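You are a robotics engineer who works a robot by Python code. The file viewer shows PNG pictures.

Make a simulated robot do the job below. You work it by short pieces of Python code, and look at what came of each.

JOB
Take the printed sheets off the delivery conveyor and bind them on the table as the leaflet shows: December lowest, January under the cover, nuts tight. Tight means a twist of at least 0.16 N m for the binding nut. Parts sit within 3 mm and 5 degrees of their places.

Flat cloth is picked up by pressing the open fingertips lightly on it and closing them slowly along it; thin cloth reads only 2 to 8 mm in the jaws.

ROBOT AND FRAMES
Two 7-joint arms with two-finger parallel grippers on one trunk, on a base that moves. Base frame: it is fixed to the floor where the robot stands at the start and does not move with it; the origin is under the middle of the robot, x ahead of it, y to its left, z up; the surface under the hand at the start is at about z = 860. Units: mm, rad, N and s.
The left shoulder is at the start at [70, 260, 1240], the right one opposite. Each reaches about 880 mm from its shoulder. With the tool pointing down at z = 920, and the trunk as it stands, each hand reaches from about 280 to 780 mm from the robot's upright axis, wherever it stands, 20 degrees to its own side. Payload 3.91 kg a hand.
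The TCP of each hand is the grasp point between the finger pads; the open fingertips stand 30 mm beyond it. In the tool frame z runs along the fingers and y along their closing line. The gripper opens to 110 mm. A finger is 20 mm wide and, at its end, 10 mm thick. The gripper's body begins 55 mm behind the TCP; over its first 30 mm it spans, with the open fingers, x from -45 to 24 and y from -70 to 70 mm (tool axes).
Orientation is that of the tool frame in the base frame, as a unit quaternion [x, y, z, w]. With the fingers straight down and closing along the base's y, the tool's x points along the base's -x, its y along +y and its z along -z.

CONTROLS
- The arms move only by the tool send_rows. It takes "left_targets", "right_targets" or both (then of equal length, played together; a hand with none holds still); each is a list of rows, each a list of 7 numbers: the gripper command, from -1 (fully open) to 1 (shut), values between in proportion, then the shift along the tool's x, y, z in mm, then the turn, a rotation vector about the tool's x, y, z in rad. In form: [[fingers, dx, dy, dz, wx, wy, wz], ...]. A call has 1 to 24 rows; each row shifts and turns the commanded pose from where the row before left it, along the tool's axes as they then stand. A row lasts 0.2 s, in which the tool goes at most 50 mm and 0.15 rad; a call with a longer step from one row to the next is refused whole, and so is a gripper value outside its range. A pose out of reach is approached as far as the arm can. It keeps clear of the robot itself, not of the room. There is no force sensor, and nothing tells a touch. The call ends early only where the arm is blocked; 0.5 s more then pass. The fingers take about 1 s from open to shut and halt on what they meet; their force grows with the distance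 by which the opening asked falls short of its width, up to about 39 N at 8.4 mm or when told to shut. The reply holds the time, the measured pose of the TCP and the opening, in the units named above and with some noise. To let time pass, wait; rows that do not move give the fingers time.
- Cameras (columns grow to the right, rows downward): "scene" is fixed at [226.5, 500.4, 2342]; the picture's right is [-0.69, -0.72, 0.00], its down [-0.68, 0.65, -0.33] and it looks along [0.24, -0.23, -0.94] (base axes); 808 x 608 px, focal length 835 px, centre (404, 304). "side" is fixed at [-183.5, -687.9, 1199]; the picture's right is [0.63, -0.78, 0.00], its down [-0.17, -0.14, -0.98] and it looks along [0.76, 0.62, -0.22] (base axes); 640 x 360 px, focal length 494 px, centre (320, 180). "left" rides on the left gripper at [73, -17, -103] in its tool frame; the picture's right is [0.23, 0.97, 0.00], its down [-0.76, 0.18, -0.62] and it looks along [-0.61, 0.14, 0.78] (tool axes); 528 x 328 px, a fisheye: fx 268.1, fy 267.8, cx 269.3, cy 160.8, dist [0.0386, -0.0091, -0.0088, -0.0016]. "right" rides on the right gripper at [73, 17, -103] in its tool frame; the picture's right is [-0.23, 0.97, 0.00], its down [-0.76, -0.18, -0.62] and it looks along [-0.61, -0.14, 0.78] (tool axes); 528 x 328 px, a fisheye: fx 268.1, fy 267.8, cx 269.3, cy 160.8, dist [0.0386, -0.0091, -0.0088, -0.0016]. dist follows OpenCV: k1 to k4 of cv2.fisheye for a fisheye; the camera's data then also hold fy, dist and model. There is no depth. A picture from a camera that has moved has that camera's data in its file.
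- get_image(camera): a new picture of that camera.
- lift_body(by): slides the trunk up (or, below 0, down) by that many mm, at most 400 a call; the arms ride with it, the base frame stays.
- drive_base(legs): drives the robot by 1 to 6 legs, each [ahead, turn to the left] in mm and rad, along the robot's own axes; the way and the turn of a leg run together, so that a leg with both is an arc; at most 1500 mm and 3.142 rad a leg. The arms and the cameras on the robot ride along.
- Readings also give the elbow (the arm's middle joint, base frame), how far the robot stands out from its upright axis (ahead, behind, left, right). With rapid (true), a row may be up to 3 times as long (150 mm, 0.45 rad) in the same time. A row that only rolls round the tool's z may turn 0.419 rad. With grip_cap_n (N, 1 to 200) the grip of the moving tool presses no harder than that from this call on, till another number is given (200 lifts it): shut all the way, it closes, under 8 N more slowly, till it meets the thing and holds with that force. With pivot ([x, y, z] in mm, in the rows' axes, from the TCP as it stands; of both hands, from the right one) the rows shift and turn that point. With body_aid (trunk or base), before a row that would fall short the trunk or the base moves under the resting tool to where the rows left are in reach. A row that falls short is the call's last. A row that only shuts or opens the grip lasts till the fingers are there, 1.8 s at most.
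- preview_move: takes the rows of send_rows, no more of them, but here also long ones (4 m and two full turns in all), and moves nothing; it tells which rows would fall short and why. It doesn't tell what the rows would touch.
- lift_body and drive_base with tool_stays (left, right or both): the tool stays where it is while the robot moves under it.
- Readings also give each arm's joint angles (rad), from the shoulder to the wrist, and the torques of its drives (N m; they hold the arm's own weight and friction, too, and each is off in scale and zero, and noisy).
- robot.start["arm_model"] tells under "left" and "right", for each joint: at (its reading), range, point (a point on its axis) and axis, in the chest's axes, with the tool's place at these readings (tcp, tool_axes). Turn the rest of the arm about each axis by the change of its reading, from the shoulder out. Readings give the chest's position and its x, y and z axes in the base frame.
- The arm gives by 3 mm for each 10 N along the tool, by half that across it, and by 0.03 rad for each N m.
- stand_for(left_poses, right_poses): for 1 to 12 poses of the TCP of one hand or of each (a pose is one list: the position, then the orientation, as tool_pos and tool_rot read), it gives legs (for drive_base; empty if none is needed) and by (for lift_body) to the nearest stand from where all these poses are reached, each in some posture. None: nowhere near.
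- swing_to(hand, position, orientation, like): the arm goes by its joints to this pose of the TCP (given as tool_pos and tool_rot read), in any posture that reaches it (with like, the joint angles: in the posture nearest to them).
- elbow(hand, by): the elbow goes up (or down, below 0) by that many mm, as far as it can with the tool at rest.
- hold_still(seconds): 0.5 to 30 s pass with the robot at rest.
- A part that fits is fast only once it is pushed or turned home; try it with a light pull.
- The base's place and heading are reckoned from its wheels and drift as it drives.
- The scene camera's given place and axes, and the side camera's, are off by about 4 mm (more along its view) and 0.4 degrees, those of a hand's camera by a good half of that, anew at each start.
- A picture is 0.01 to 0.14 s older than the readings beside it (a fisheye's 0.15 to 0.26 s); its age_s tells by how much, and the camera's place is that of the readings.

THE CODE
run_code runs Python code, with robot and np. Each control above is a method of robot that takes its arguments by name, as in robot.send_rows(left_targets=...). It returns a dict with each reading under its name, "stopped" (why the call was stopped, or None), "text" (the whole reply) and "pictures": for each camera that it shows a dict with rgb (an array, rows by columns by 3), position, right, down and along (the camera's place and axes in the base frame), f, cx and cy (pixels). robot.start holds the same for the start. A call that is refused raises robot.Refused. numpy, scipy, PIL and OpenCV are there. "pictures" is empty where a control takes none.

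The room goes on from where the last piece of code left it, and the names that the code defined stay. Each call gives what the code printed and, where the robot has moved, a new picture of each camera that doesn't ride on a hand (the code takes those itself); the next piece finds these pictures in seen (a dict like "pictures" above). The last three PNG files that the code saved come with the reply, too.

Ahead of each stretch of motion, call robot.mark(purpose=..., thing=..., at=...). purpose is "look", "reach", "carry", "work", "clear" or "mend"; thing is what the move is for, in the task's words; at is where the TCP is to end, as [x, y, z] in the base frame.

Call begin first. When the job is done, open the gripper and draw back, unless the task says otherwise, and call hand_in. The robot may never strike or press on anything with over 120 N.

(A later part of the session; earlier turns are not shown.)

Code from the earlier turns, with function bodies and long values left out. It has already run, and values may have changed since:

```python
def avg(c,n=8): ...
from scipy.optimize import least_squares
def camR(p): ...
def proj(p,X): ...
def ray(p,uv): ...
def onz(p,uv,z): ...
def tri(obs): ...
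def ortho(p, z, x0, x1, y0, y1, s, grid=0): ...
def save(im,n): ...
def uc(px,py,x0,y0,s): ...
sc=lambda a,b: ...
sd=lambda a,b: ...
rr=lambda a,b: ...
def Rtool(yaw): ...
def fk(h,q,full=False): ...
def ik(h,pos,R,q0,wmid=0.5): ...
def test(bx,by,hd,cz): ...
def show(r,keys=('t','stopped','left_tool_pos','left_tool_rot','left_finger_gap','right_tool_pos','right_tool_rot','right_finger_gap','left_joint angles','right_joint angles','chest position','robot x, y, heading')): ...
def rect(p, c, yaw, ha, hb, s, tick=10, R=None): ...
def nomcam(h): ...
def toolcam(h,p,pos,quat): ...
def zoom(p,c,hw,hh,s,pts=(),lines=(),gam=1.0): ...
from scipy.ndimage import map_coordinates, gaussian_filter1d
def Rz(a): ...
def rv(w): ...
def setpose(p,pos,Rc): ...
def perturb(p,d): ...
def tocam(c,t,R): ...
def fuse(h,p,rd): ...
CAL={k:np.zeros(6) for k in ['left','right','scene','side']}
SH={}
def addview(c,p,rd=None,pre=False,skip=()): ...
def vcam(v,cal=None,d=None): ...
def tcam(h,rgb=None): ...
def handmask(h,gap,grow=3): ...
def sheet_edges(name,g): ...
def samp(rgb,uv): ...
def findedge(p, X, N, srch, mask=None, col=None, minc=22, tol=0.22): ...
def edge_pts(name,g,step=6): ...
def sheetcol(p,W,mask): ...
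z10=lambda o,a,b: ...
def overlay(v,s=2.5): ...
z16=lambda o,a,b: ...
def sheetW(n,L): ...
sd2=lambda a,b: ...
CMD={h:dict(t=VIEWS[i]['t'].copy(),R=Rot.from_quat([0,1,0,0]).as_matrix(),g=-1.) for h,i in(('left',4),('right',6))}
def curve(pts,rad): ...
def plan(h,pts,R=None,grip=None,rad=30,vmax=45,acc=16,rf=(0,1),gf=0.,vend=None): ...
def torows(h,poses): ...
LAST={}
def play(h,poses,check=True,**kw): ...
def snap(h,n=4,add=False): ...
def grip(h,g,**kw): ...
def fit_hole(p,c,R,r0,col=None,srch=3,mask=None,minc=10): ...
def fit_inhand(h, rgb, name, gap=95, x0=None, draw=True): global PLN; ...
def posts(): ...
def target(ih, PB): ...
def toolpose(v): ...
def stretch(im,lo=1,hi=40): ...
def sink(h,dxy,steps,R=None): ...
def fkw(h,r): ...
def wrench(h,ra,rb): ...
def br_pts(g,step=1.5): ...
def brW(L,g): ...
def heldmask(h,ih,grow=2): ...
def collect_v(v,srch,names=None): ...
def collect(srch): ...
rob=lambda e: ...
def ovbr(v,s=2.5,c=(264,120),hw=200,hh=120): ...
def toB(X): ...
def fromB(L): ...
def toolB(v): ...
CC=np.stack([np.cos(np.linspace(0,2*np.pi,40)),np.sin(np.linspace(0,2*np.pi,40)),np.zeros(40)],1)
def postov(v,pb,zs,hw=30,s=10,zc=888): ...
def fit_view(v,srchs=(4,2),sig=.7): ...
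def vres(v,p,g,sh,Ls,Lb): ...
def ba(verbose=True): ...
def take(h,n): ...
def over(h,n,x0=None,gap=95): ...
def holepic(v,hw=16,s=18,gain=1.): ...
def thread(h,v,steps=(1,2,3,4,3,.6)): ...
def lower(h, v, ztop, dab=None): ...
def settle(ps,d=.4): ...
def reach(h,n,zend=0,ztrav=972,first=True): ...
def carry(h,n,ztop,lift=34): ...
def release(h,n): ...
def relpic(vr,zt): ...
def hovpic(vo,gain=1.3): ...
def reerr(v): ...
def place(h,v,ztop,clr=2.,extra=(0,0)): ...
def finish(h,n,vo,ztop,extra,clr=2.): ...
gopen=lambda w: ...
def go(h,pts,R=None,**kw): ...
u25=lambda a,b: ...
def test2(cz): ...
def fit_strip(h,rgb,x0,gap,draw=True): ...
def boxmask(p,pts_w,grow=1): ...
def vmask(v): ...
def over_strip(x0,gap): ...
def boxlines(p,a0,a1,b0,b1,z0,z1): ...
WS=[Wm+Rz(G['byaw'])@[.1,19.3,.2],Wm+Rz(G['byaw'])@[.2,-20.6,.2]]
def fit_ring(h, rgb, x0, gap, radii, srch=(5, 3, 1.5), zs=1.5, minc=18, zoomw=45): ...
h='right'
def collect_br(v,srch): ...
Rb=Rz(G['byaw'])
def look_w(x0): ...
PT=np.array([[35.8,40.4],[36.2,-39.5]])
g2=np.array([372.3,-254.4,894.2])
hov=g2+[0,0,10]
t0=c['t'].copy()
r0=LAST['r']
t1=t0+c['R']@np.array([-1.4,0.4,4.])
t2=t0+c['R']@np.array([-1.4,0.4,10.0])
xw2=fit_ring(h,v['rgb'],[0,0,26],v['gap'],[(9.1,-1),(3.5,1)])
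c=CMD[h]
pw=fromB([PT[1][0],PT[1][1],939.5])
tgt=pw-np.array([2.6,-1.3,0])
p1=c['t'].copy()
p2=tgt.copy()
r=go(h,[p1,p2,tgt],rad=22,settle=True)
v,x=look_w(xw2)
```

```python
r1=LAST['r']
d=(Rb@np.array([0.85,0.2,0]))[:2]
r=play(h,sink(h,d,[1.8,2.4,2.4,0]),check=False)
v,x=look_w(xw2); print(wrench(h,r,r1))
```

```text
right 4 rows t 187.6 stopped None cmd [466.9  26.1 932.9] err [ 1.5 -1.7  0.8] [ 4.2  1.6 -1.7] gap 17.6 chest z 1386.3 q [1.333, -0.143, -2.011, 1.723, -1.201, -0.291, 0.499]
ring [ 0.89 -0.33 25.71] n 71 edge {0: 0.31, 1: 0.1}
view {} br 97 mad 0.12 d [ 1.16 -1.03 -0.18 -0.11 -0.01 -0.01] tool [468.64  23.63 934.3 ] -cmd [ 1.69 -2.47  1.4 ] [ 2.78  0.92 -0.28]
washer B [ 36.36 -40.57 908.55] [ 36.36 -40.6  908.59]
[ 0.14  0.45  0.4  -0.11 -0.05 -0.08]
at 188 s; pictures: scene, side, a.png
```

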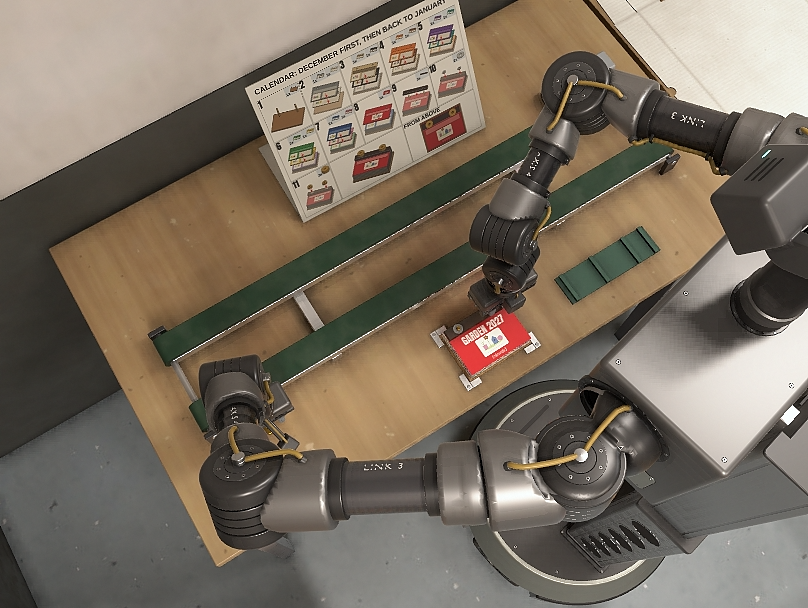

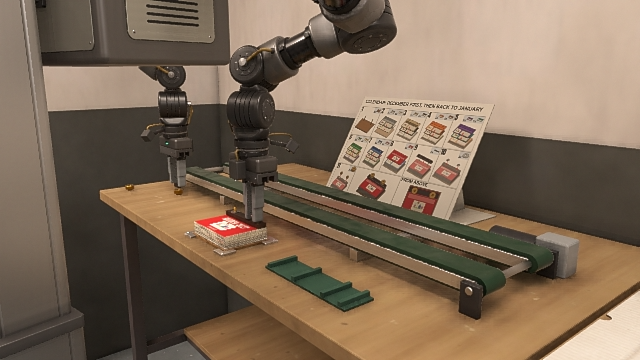

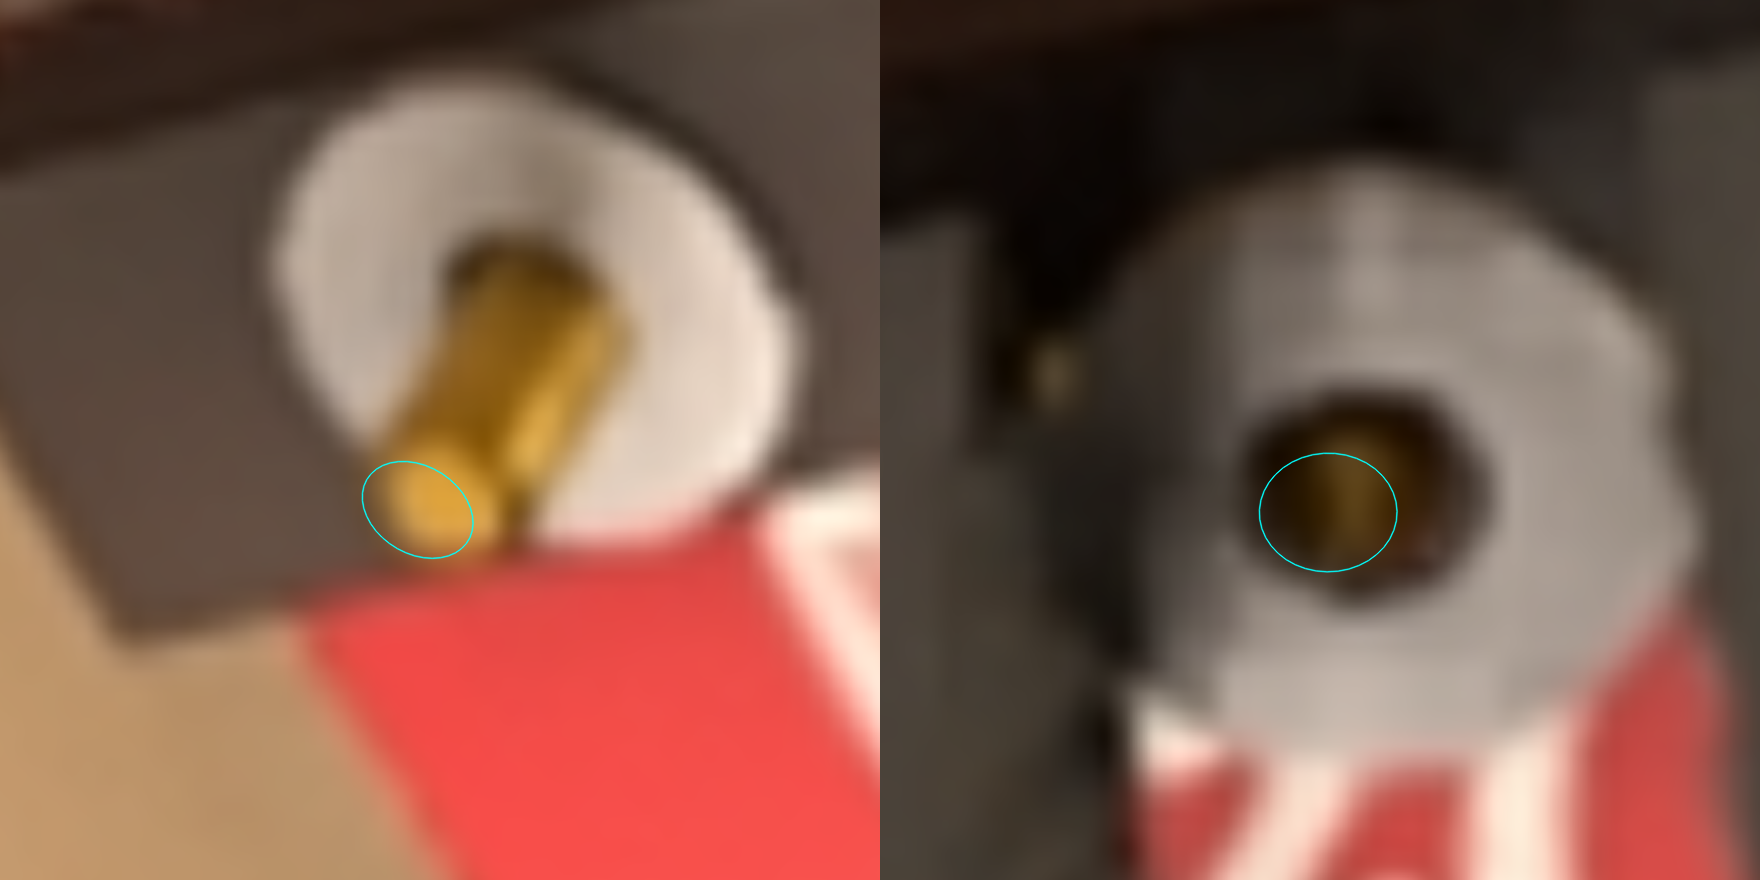

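```python
r1=LAST['r']
d=(Rb@np.array([0.1,0.3,0]))[:2]
ps=sink(h,d,[1.8,1.2,0]); ps.append((ps[-1][0],ps[-1][1],gopen(28)))
r=play(h,ps[:3],check=False); w=wrench(h,r,r1); print(w)
assert abs(w[2])<5
robot.mark(purpose='clear',thing='washer',at=CMD[h]['t'].tolist())
r=play(h,ps[3:],check=False,grip_cap_n=200)
v=snap(h,4); v['usebr']=True; v['skip']=set(SH); v['held']=[]
t,R=fit_view(v,srchs=(5,3,2),sig=1.5); VW2=v
save(postov(v,PT,[(908.8,1.9),(899.9,9.1)],hw=30,s=14,zc=902),'a.png')
```

```text
right 3 rows t 188.3 stopped None cmd [467.1  26.4 929.9] err [ 1.3 -1.2  2.3] [ 4.2  1.6 -1.7] gap 17.3 chest z 1386.3 q [1.328, -0.143, -2.012, 1.717, -1.197, -0.295, 0.494]
[-0.72 -2.73  5.54  0.52  0.03 -0.02]
Traceback (most recent call last):
  File "code73", line 5, in <module>
    assert abs(w[2])<5
           ^^^^^^^^^^^
AssertionError
at 188 s; pictures: scene, side
```

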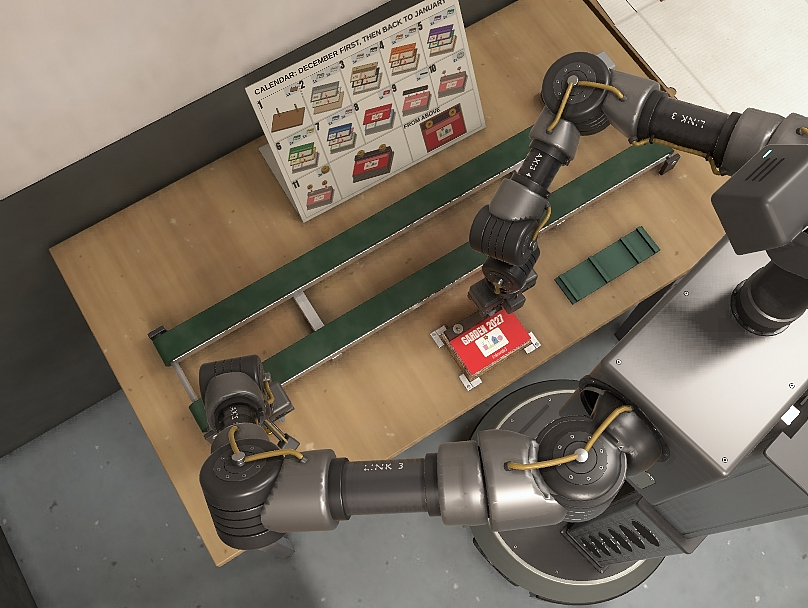

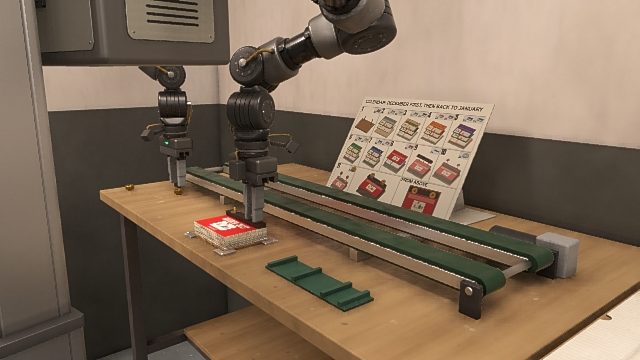

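```python
v,x=look_w(xw2)
save(LAST['im'],'b.png')
```

```text
ring [ 1.15 -0.44 24.73] n 68 edge {0: 0.2, 1: -0.24}
view {} br 97 mad 0.13 d [ 0.63 -1.94  0.22 -0.09  0.    0.12] tool [468.33  23.54 932.34] -cmd [ 1.22 -2.83  2.44] [ 3.25  0.39 -0.14]
washer B [ 36.09 -40.7  906.59] [ 36.35 -40.63 907.61]
at 188 s; pictures: a.png, b.png
```

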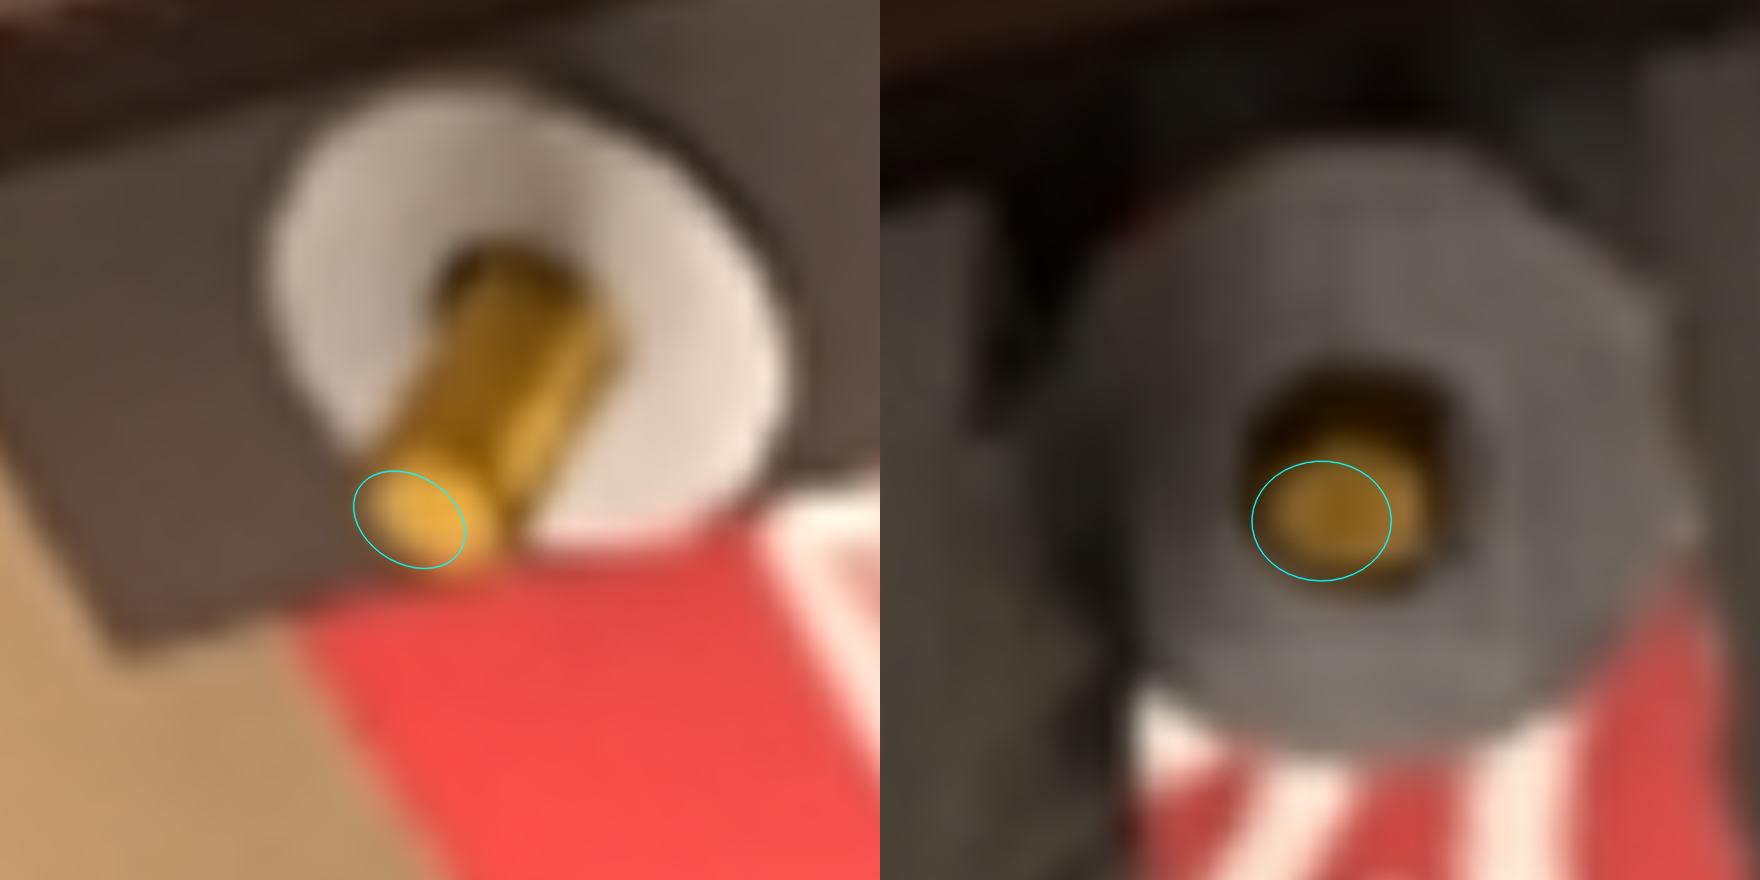

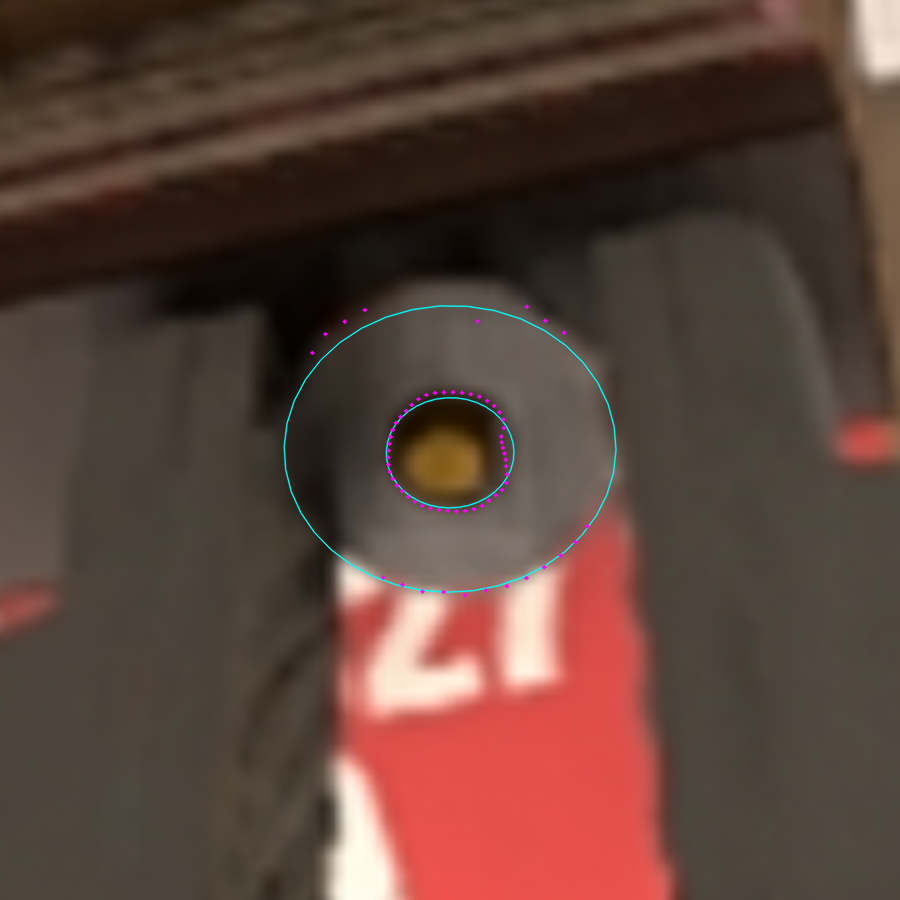

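```python
def fit_ring_t(h,rgb,x0,gap,radii,th0=0.,srch=(4,2.5,1.5),minc=12,ysig=.3):
    p=tcam(h,rgb); mask=handmask(h,gap,1) if gap else None; y=np.r_[x0,th0]; pr=y.copy()
    an=np.linspace(0,2*np.pi,48,endpoint=False); C=np.stack([np.cos(an),np.sin(an),0*an],1)
    L=np.concatenate([C*r_ for r_,s in radii]); N=np.concatenate([C*s for r_,s in radii])
    W=lambda y,L:L@rv(np.array([0,y[3],0])).T+y[:3]
    for sr in srch:
        uv,ok,nn=findedge(p,W(y,L),N,sr,mask,None,minc=minc)
        def f(y):
            e=((proj(p,W(y,L[ok]))-uv[ok])*nn[ok]).sum(1)
            return np.r_[np.sign(e)*np.sqrt(np.log1p((e/.4)**2))*.5,(y-pr)/[1,ysig,1,1]]
        y=least_squares(f,y).x
    LAST['im']=zoom(p,proj(p,y[:3]),30,30,15,uv[ok],[proj(p,W(y,CC*r_)) for r_,s in radii])[0]
    return y
for th in(0.,-.4,.4): print(fit_ring_t(h,v['rgb'],xw2,v['gap'],[(9.1,-1),(3.5,1)],th))
y=fit_ring_t(h,v['rgb'],xw2,v['gap'],[(9.1,-1),(3.5,1)],-.4)
save(LAST['im'],'a.png')
ps_=perturb(avg('side',6),CAL['side'])
save(zoom(ps_,proj(ps_,fromB([36,-40,903])),25,18,18)[0],'b.png')
```

```text
[ 0.92 -0.5  25.59 -0.12]
[ 0.92 -0.5  25.59 -0.12]
[ 1.15 -0.37 25.99  0.2 ]
at 188 s; pictures: a.png, b.png
```

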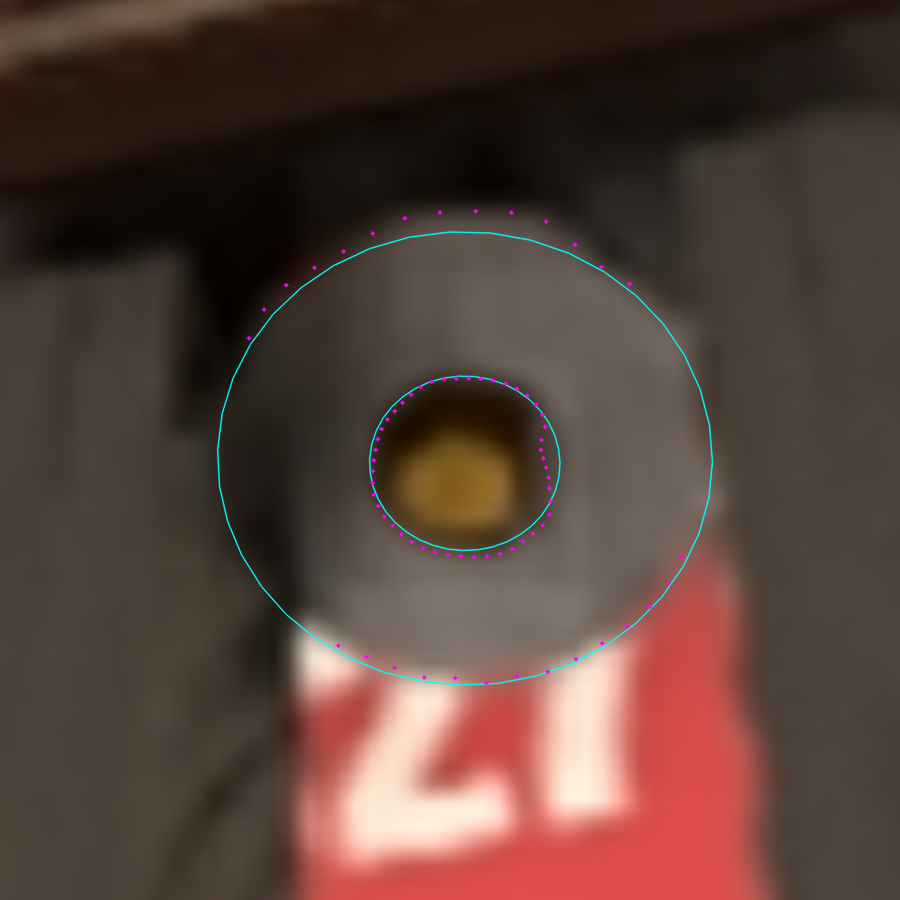

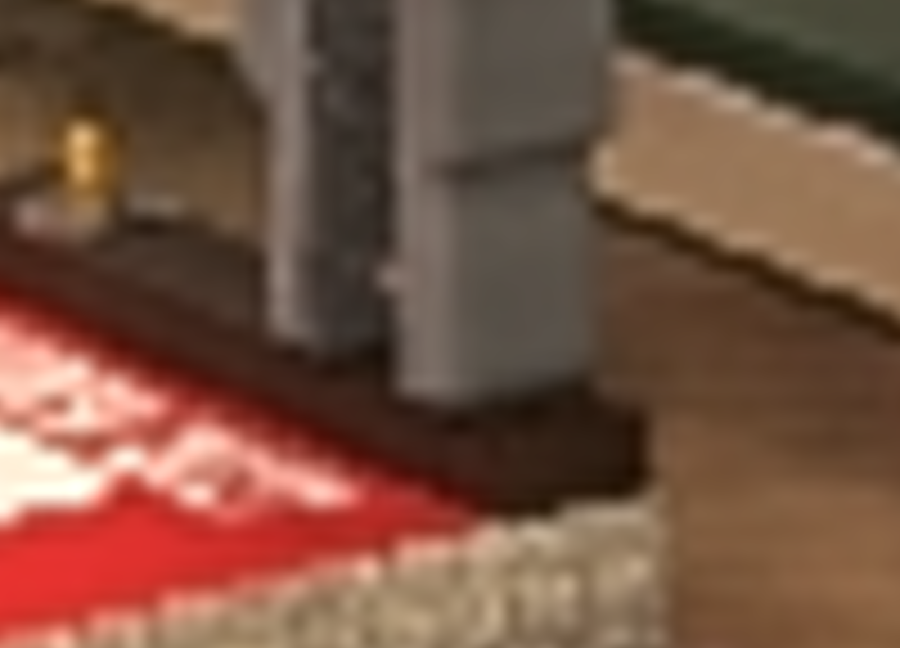

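```python
r1=LAST['r']; c=CMD[h]
robot.mark(purpose='clear',thing='washer',at=CMD[h]['t'].tolist())
t1=c['t']+Rb@np.array([-0.3,0,0.6])
r=play(h,[(t1,c['R'],gopen(28)),(t1,c['R'],gopen(28))],check=False,grip_cap_n=200); print(wrench(h,r,r1))
v=snap(h,4); v['usebr']=True; v['skip']=set(SH); v['held']=[]
t,R=fit_view(v,srchs=(5,3,2),sig=1.5); VW2=v
save(postov(v,PT,[(908.8,1.9),(899.9,9.1)],hw=30,s=14,zc=902),'a.png')
```

```text
right 2 rows t 189.1 stopped None cmd [466.8  26.4 930.5] err [ 1.1 -1.4  0.6] [ 4.2  1.6 -1.7] gap 28.4 chest z 1386.2 q [1.326, -0.143, -2.014, 1.714, -1.196, -0.295, 0.492]
[ 1.06  1.25 -5.   -0.06  0.05  0.09]
view {} br 97 mad 0.12 d [ 1.13 -1.63 -1.1  -0.03 -0.03  0.31] tool [468.78  23.94 929.89] -cmd [ 1.97 -2.49 -0.61] [2.08 0.27 0.28]
at 189 s; pictures: scene, side, a.png
```

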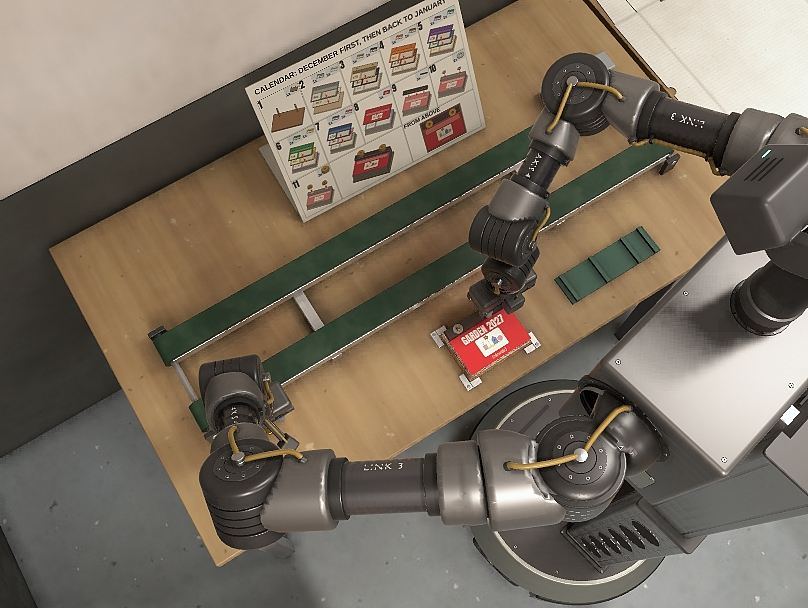

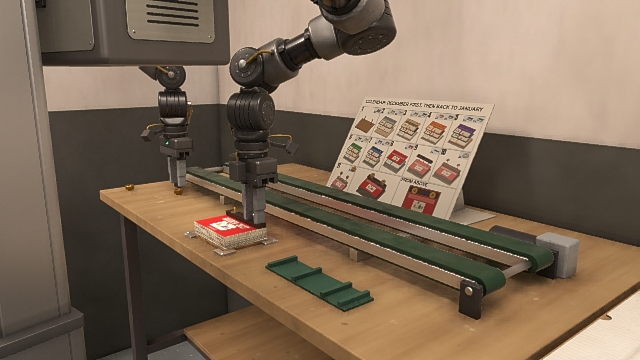

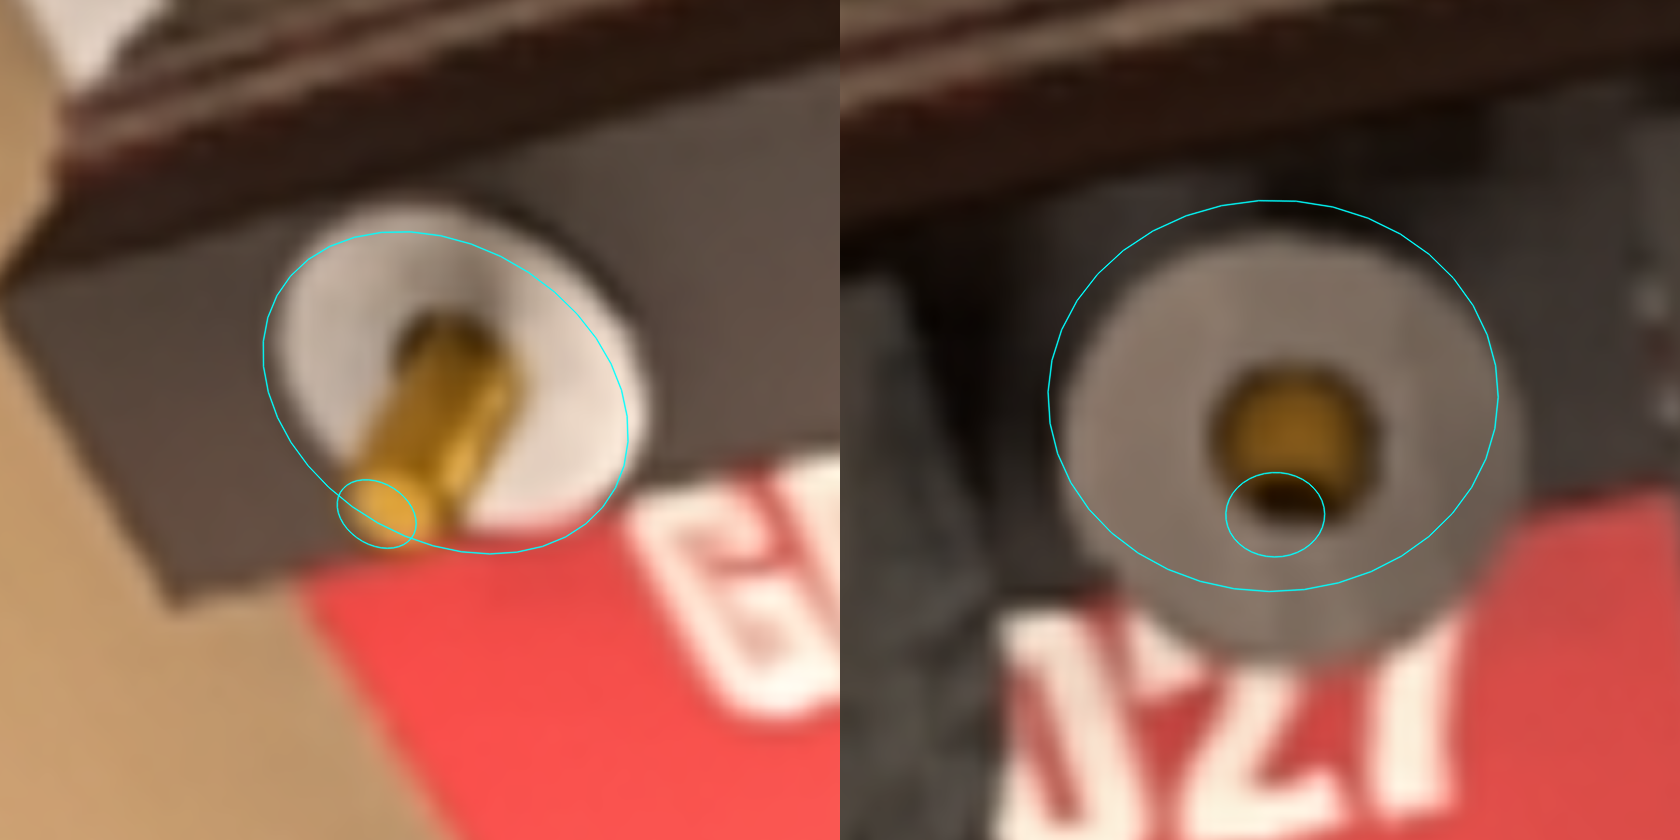

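```python
v=snap(h,12); v['usebr']=True; v['skip']=set(SH); v['held']=[]
t,R=fit_view(v,srchs=(5,3,2),sig=1.5); VW2=v
p=vcam(v)
im,o=zoom(p,proj(p,fromB([38,-40,904])),36,30,16); print(o)
save(im,'a.png')
ps_=perturb(avg('side',12),CAL['side'])
im,o2=zoom(ps_,proj(ps_,fromB([36,-40,903])),25,18,18); save(im,'b.png'); print(o2)
print(toB(t),toB(p['position']),toB(ps_['position']))
```

```text
view {} br 97 mad 0.12 d [ 1.13 -1.63 -1.09 -0.03 -0.03  0.31] tool [468.79  23.93 929.9 ] -cmd [ 1.97 -2.5  -0.6 ] [2.08 0.27 0.29]
(238, 88)
(230, 200)
[ 35.59 -40.67 929.9 ] [ 109.35  -54.87 1032.82] [-464.48 -872.07 1199.3 ]
at 189 s; pictures: a.png, b.png
```

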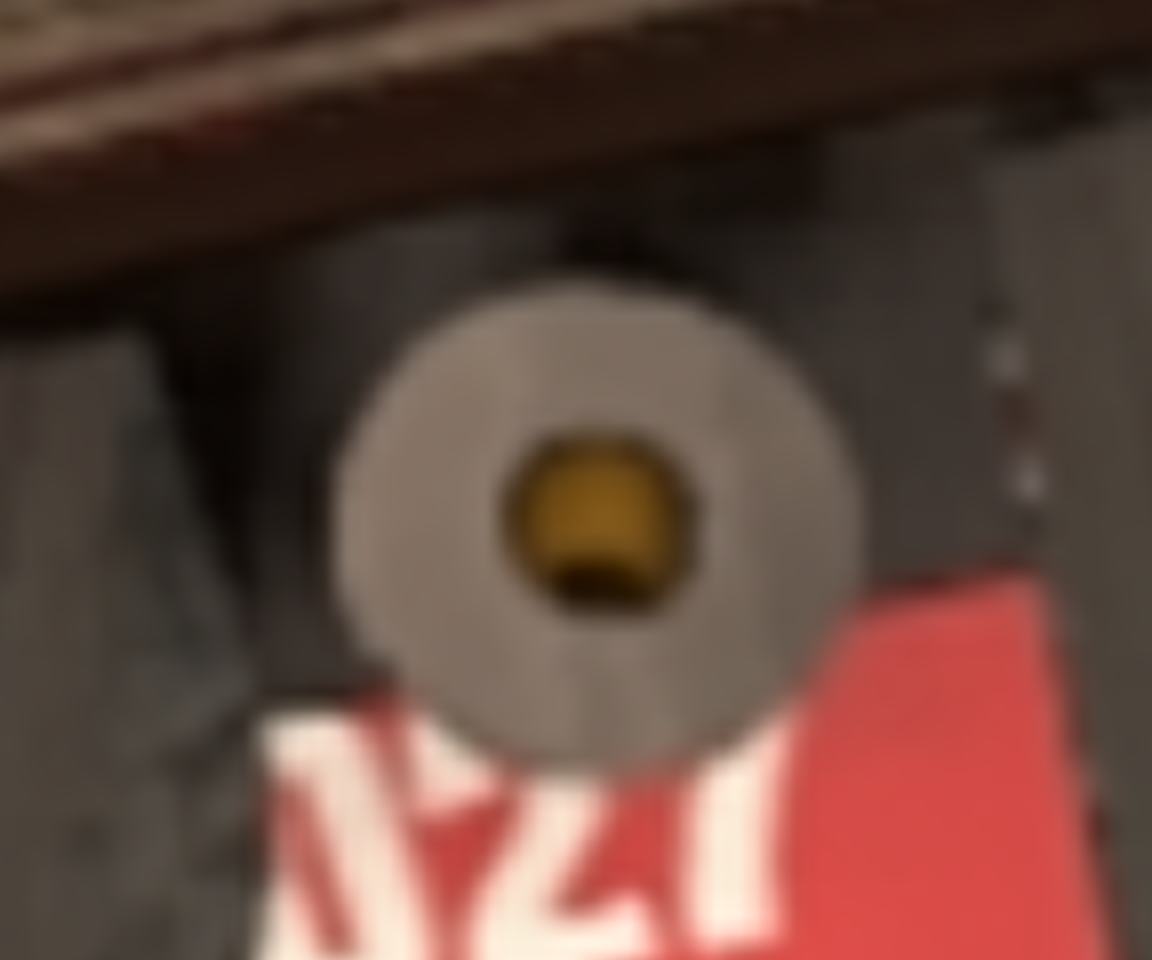

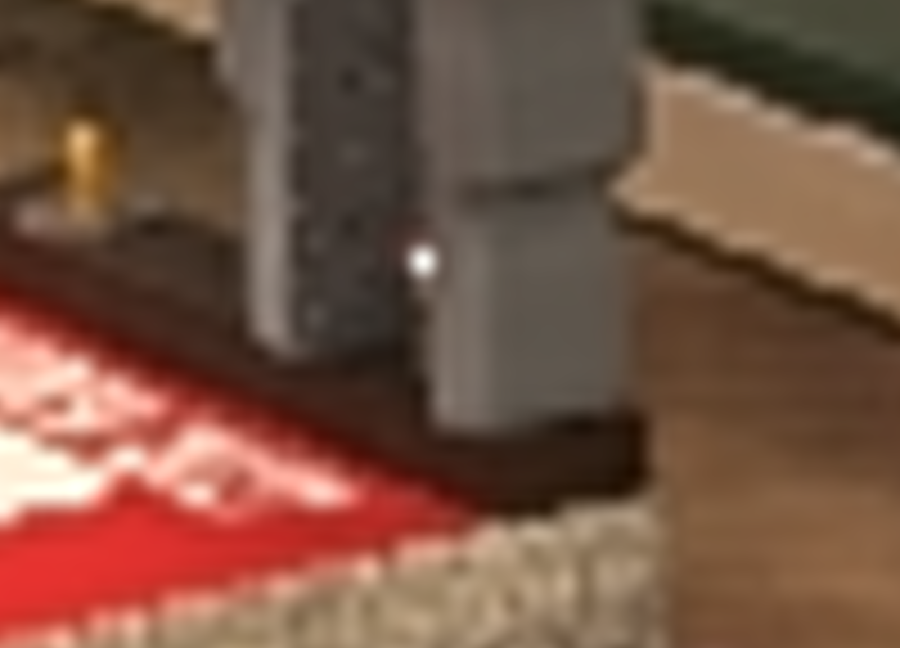

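```python
p=vcam(v)
cpx=np.array([238+598/16,88+528/16])
# radial edge search in the picture
def radial(p,cpx,r0,r1,n=72):
    out=[]
    for a in np.linspace(0,2*np.pi,n,endpoint=False):
        u=np.array([np.cos(a),np.sin(a)]); s=np.arange(r0-2,r1+2,.1); I=samp(p['rgb'],cpx+s[:,None]*u)
        g=np.linalg.norm(gaussian_filter1d(I,5,axis=0,order=1),axis=1); k=20+np.argmax(g[20:-20]); out.append(cpx+s[k]*u)
    return np.array(out)
cpx-=.5
E1=radial(p,cpx,14,18); E2=radial(p,cpx,5,7.5)
from scipy.spatial import cKDTree
an=np.linspace(0,2*np.pi,720); C7=np.stack([np.cos(an),np.sin(an),0*an],1)
def Wy(y,L): return fromB(L@(rv(np.array([0,y[3],0]))@rv(np.array([y[4],0,0]))).T+y[:3])
def f(y,th=1.6):
    # silhouette of the outer rim = union of top and bottom rims
    out=[]
    c0=proj(p,Wy(y,np.zeros((1,3))))[0]
    for E,r_,op in((E1,9.0,np.maximum),(E2,3.4,np.minimum)):
        rr=[]
        for z in(0,-th):
            q=proj(p,Wy(y,C7*r_+[0,0,z]))-c0; rr.append(np.interp(np.arctan2(*(E-c0).T[::-1]),np.arctan2(q[:,1],q[:,0]),np.linalg.norm(q,axis=1),period=2*np.pi))
        out.append((op(*rr)-np.linalg.norm(E-c0,axis=1))*(1 if r_>5 else .3))
    return np.concatenate(out)
for th in(.2,.5,.9,1.2):
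    s=least_squares(f,[39,-40,907,th,0],loss='soft_l1',f_scale=.2); print(s.x.round(2),round(s.cost,3))
y=s.x
im,o=zoom(p,proj(p,fromB([38,-40,904])),36,30,16,np.r_[E1,E2],[proj(p,Wy(y,CC*9)),proj(p,Wy(y,CC*3.4)),proj(p,fromB(CC*1.9+[36.2,-40.2,908.8])),proj(p,fromB(CC*3+[36.2,-40.2,906.8])),proj(p,fromB(CC*3+[36.2,-40.2,898.3]))]); save(im,'a.png')
```

```text
[ 36.74 -40.26 906.2    0.15  -0.08] 3.153
[ 37.52 -40.68 905.9    0.9    0.27] 2.528
[ 37.52 -40.68 905.9    0.9    0.27] 2.528
[ 37.52 -40.68 905.9    0.9    0.27] 2.528
at 189 s; pictures: a.png
```

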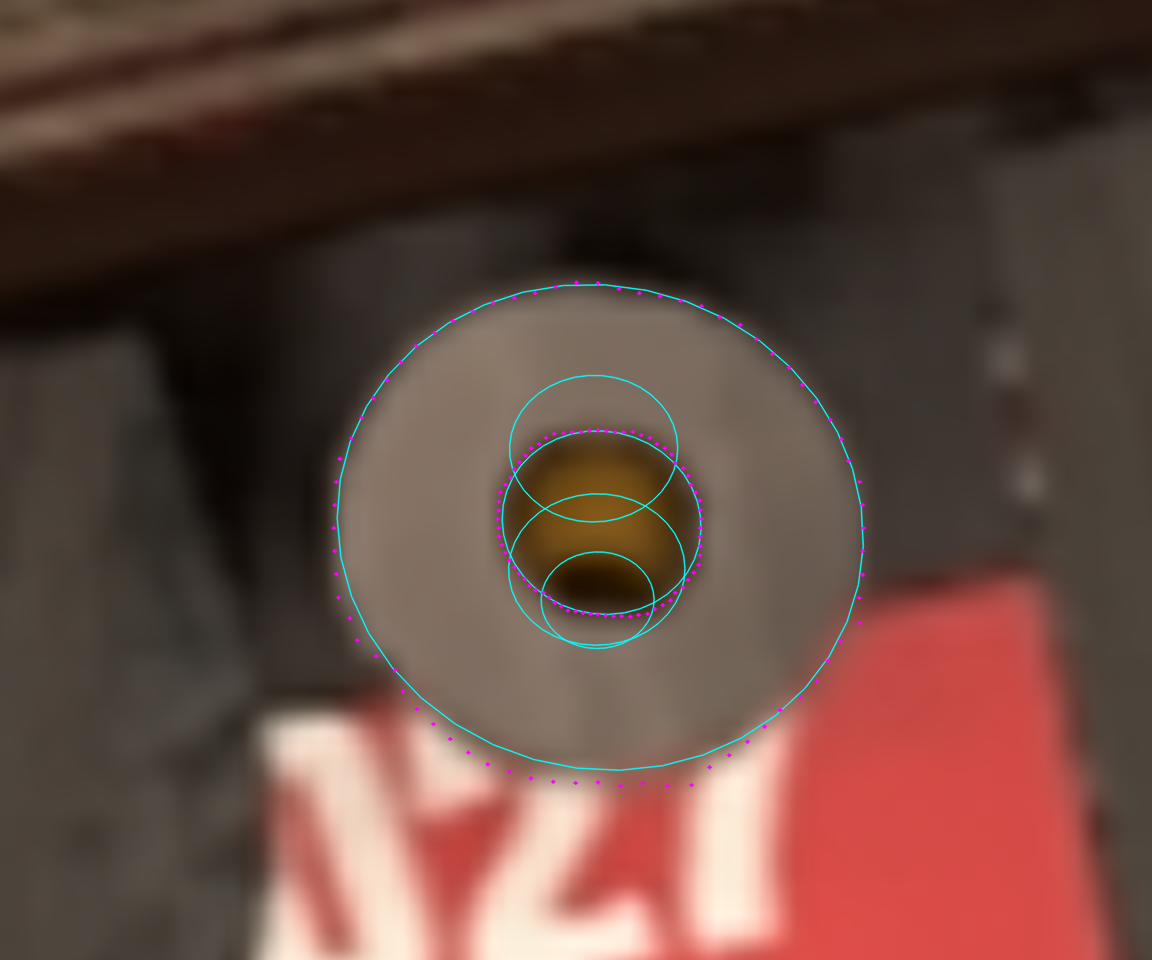

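```python
c=CMD[h]; r1=LAST['r']
AZ=np.radians(-10); RW2=Rz(AZ)@c['R']
t1=c['t']+Rb@np.array([2.2,0.2,3.2])
robot.mark(purpose='mend',thing='washer',at=t1.tolist())
r=play(h,[((c['t']+t1)/2,Rz(AZ/2)@c['R'],c['g']),(t1,RW2,c['g']),(t1,RW2,1.0)],check=False,grip_cap_n=6); print(wrench(h,r,r1))
def look_t(y0):
    v=snap(h,8); v['usebr']=True; v['skip']=set(SH); v['held']=[]
    t,R=fit_view(v,srchs=(5,3,2),sig=1.5); p=vcam(v); print('TCP B',toB(t))
    im,o=zoom(p,proj(p,t+R@np.array(y0)),36,30,16,lines=[proj(p,fromB(CC*1.9+[36.2,-40.2,908.8]))]); save(im,'a.png'); print(o)
    return v
v=look_t([0,0,26.5])
```

```text
right 3 rows t 191.4 stopped None cmd [469.   26.2 933.7] err [ 1.3 -1.5  1.6] [2.3 1.6 2.8] gap 15.7 chest z 1386.3 q [1.318, -0.133, -1.984, 1.716, -1.227, -0.3, 0.656]
[ 0.5   0.8  -0.19 -0.2   0.01 -0.01]
view {} br 119 mad 0.11 d [ 1.04 -1.24 -0.95 -0.27  0.18  0.13] tool [470.67  23.21 934.19] -cmd [ 1.66 -2.96  0.49] [1.83 1.52 3.85]
TCP B [ 37.58 -40.99 934.19]
(240, 91)
at 191 s; pictures: scene, side, a.png
```

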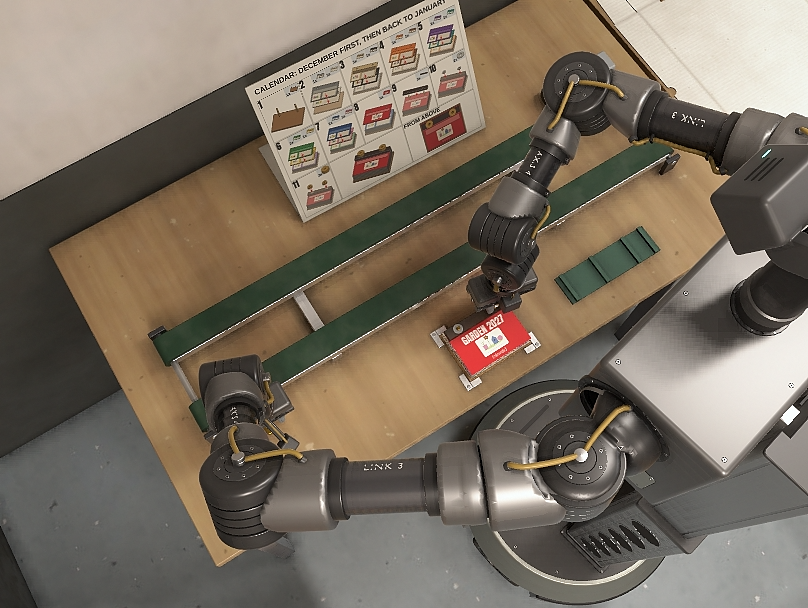

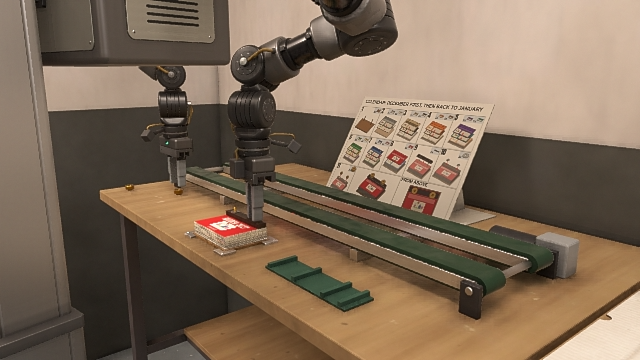

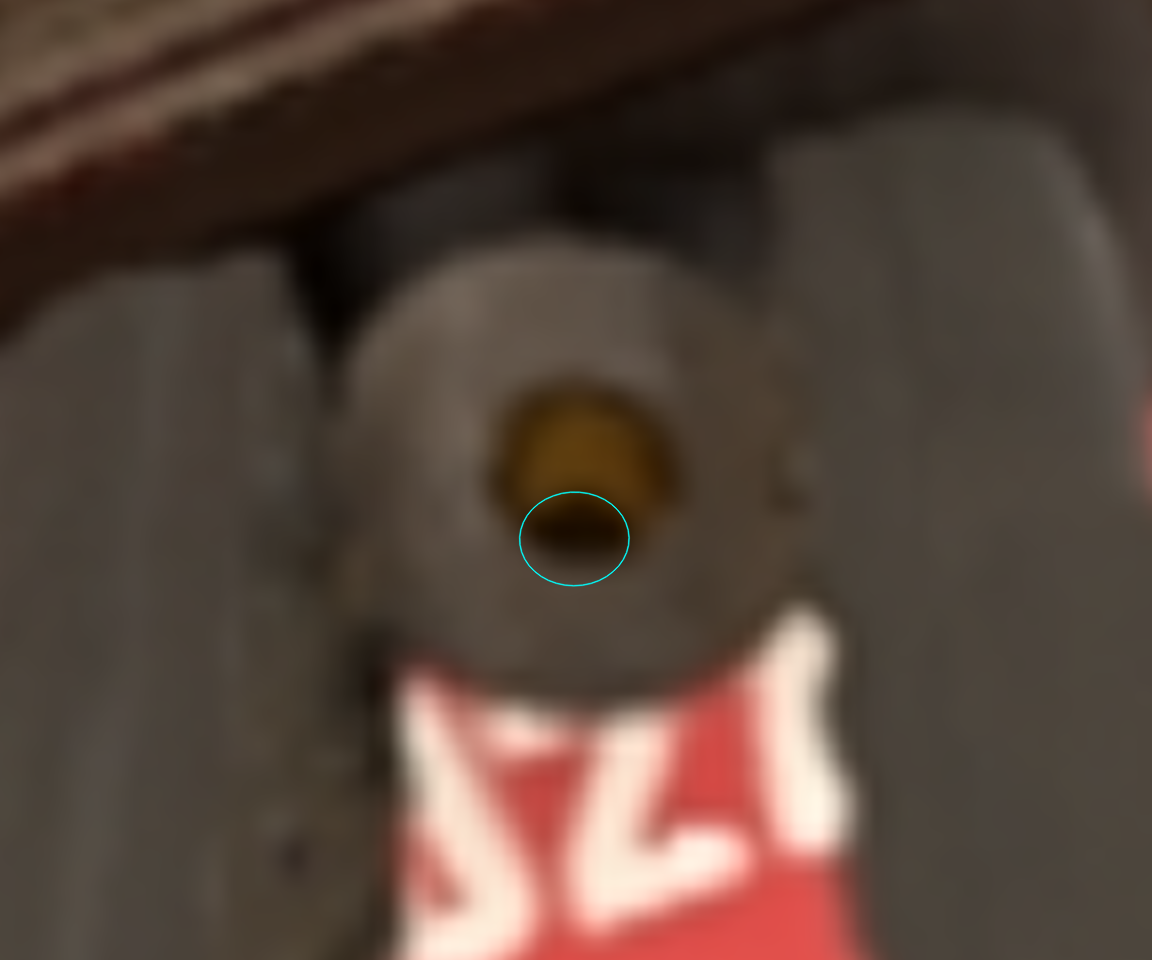

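```python
c=CMD[h]; r1=LAST['r']
robot.mark(purpose='mend',thing='washer',at=(c['t']+[0,0,7]).tolist())
r=play(h,sink(h,np.zeros(2),[-3,-4,0]),check=False); print(wrench(h,r,r1))
v=look_t([0,0,26.5])
```

```text
right 3 rows t 192.2 stopped None cmd [469.   26.2 940.7] err [ 1.1 -1.5  0.2] [2.3 1.6 2.8] gap 15.7 chest z 1386.3 q [1.332, -0.131, -1.974, 1.73, -1.237, -0.291, 0.67]
[-1.21 -0.73 -1.97  0.23 -0.21 -0.05]
view {} br 116 mad 0.14 d [ 0.91 -2.2  -2.4  -0.34  0.16  0.22] tool [470.71  23.03 939.19] -cmd [ 1.7  -3.14 -1.51] [2.72 2.44 3.16]
TCP B [ 37.65 -41.16 939.19]
(240, 91)
at 192 s; pictures: scene, side, a.png
```

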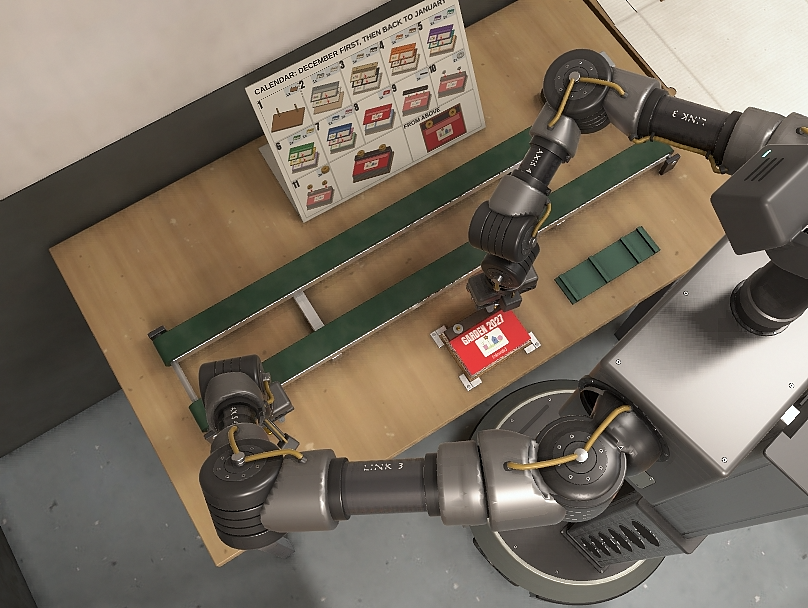

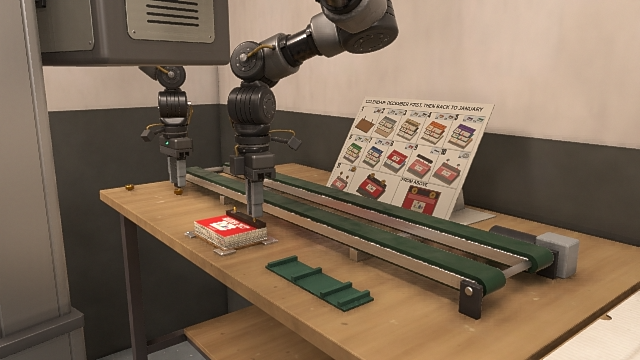

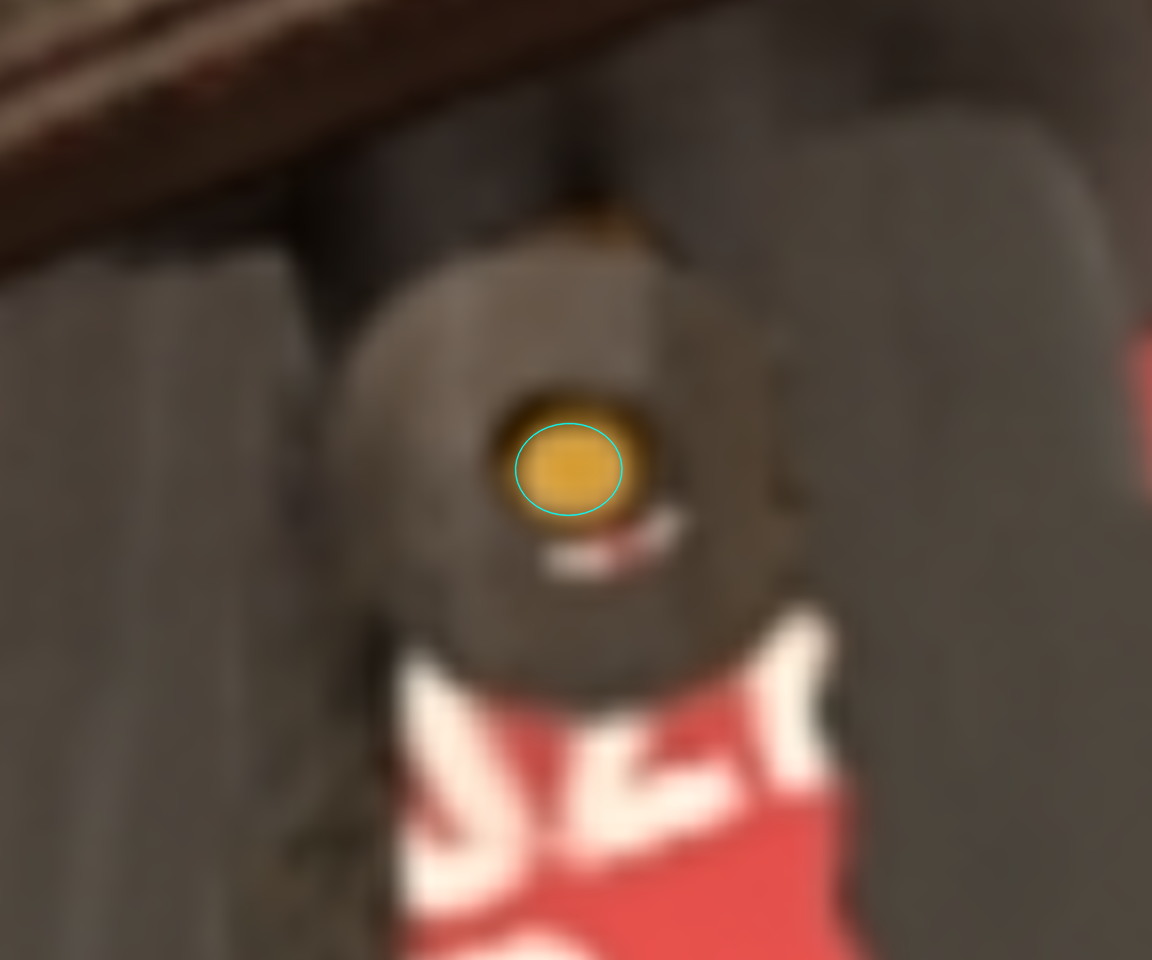

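```python
c=CMD[h]; r1=LAST['r']; t0=c['t'].copy()
dB=np.array([30.1,-39.3,0])-np.array([37.65,-41.0,0]); dW=Rb@dB
pts=[t0+dW*.2+[0,0,2.0],t0+dW*.5+[0,0,2.2],t0+dW*.8+[0,0,1.5],t0+dW+[0,0,-.8],t0+dW+[0,0,-2.8],t0+dW+[0,0,-4.2],t0+dW+[0,0,-4.2]]
robot.mark(purpose='mend',thing='washer',at=pts[-1].tolist())
r=play(h,[(q,c['R'],1.0) for q in pts],check=False); print(wrench(h,r,r1))
v=look_t([0,0,26.5])
```

```text
right 7 rows t 193.9 stopped None cmd [462.   29.4 936.5] err [ 1.8 -1.7  0.3] [0.4 2.  4.7] gap 4.5 chest z 1386.3 q [1.318, -0.147, -1.979, 1.726, -1.241, -0.3, 0.682]
[-0.44 -0.7   3.3  -0.13  0.09  0.03]
view {} br 138 mad 0.12 d [ 0.29 -1.26 -0.48 -0.28  0.24 -0.15] tool [463.57  26.67 936.99] -cmd [ 1.6  -2.71  0.49] [-0.66  2.95  5.15]
TCP B [ 29.92 -39.06 936.99]
(240, 91)
at 194 s; pictures: scene, side, a.png
```

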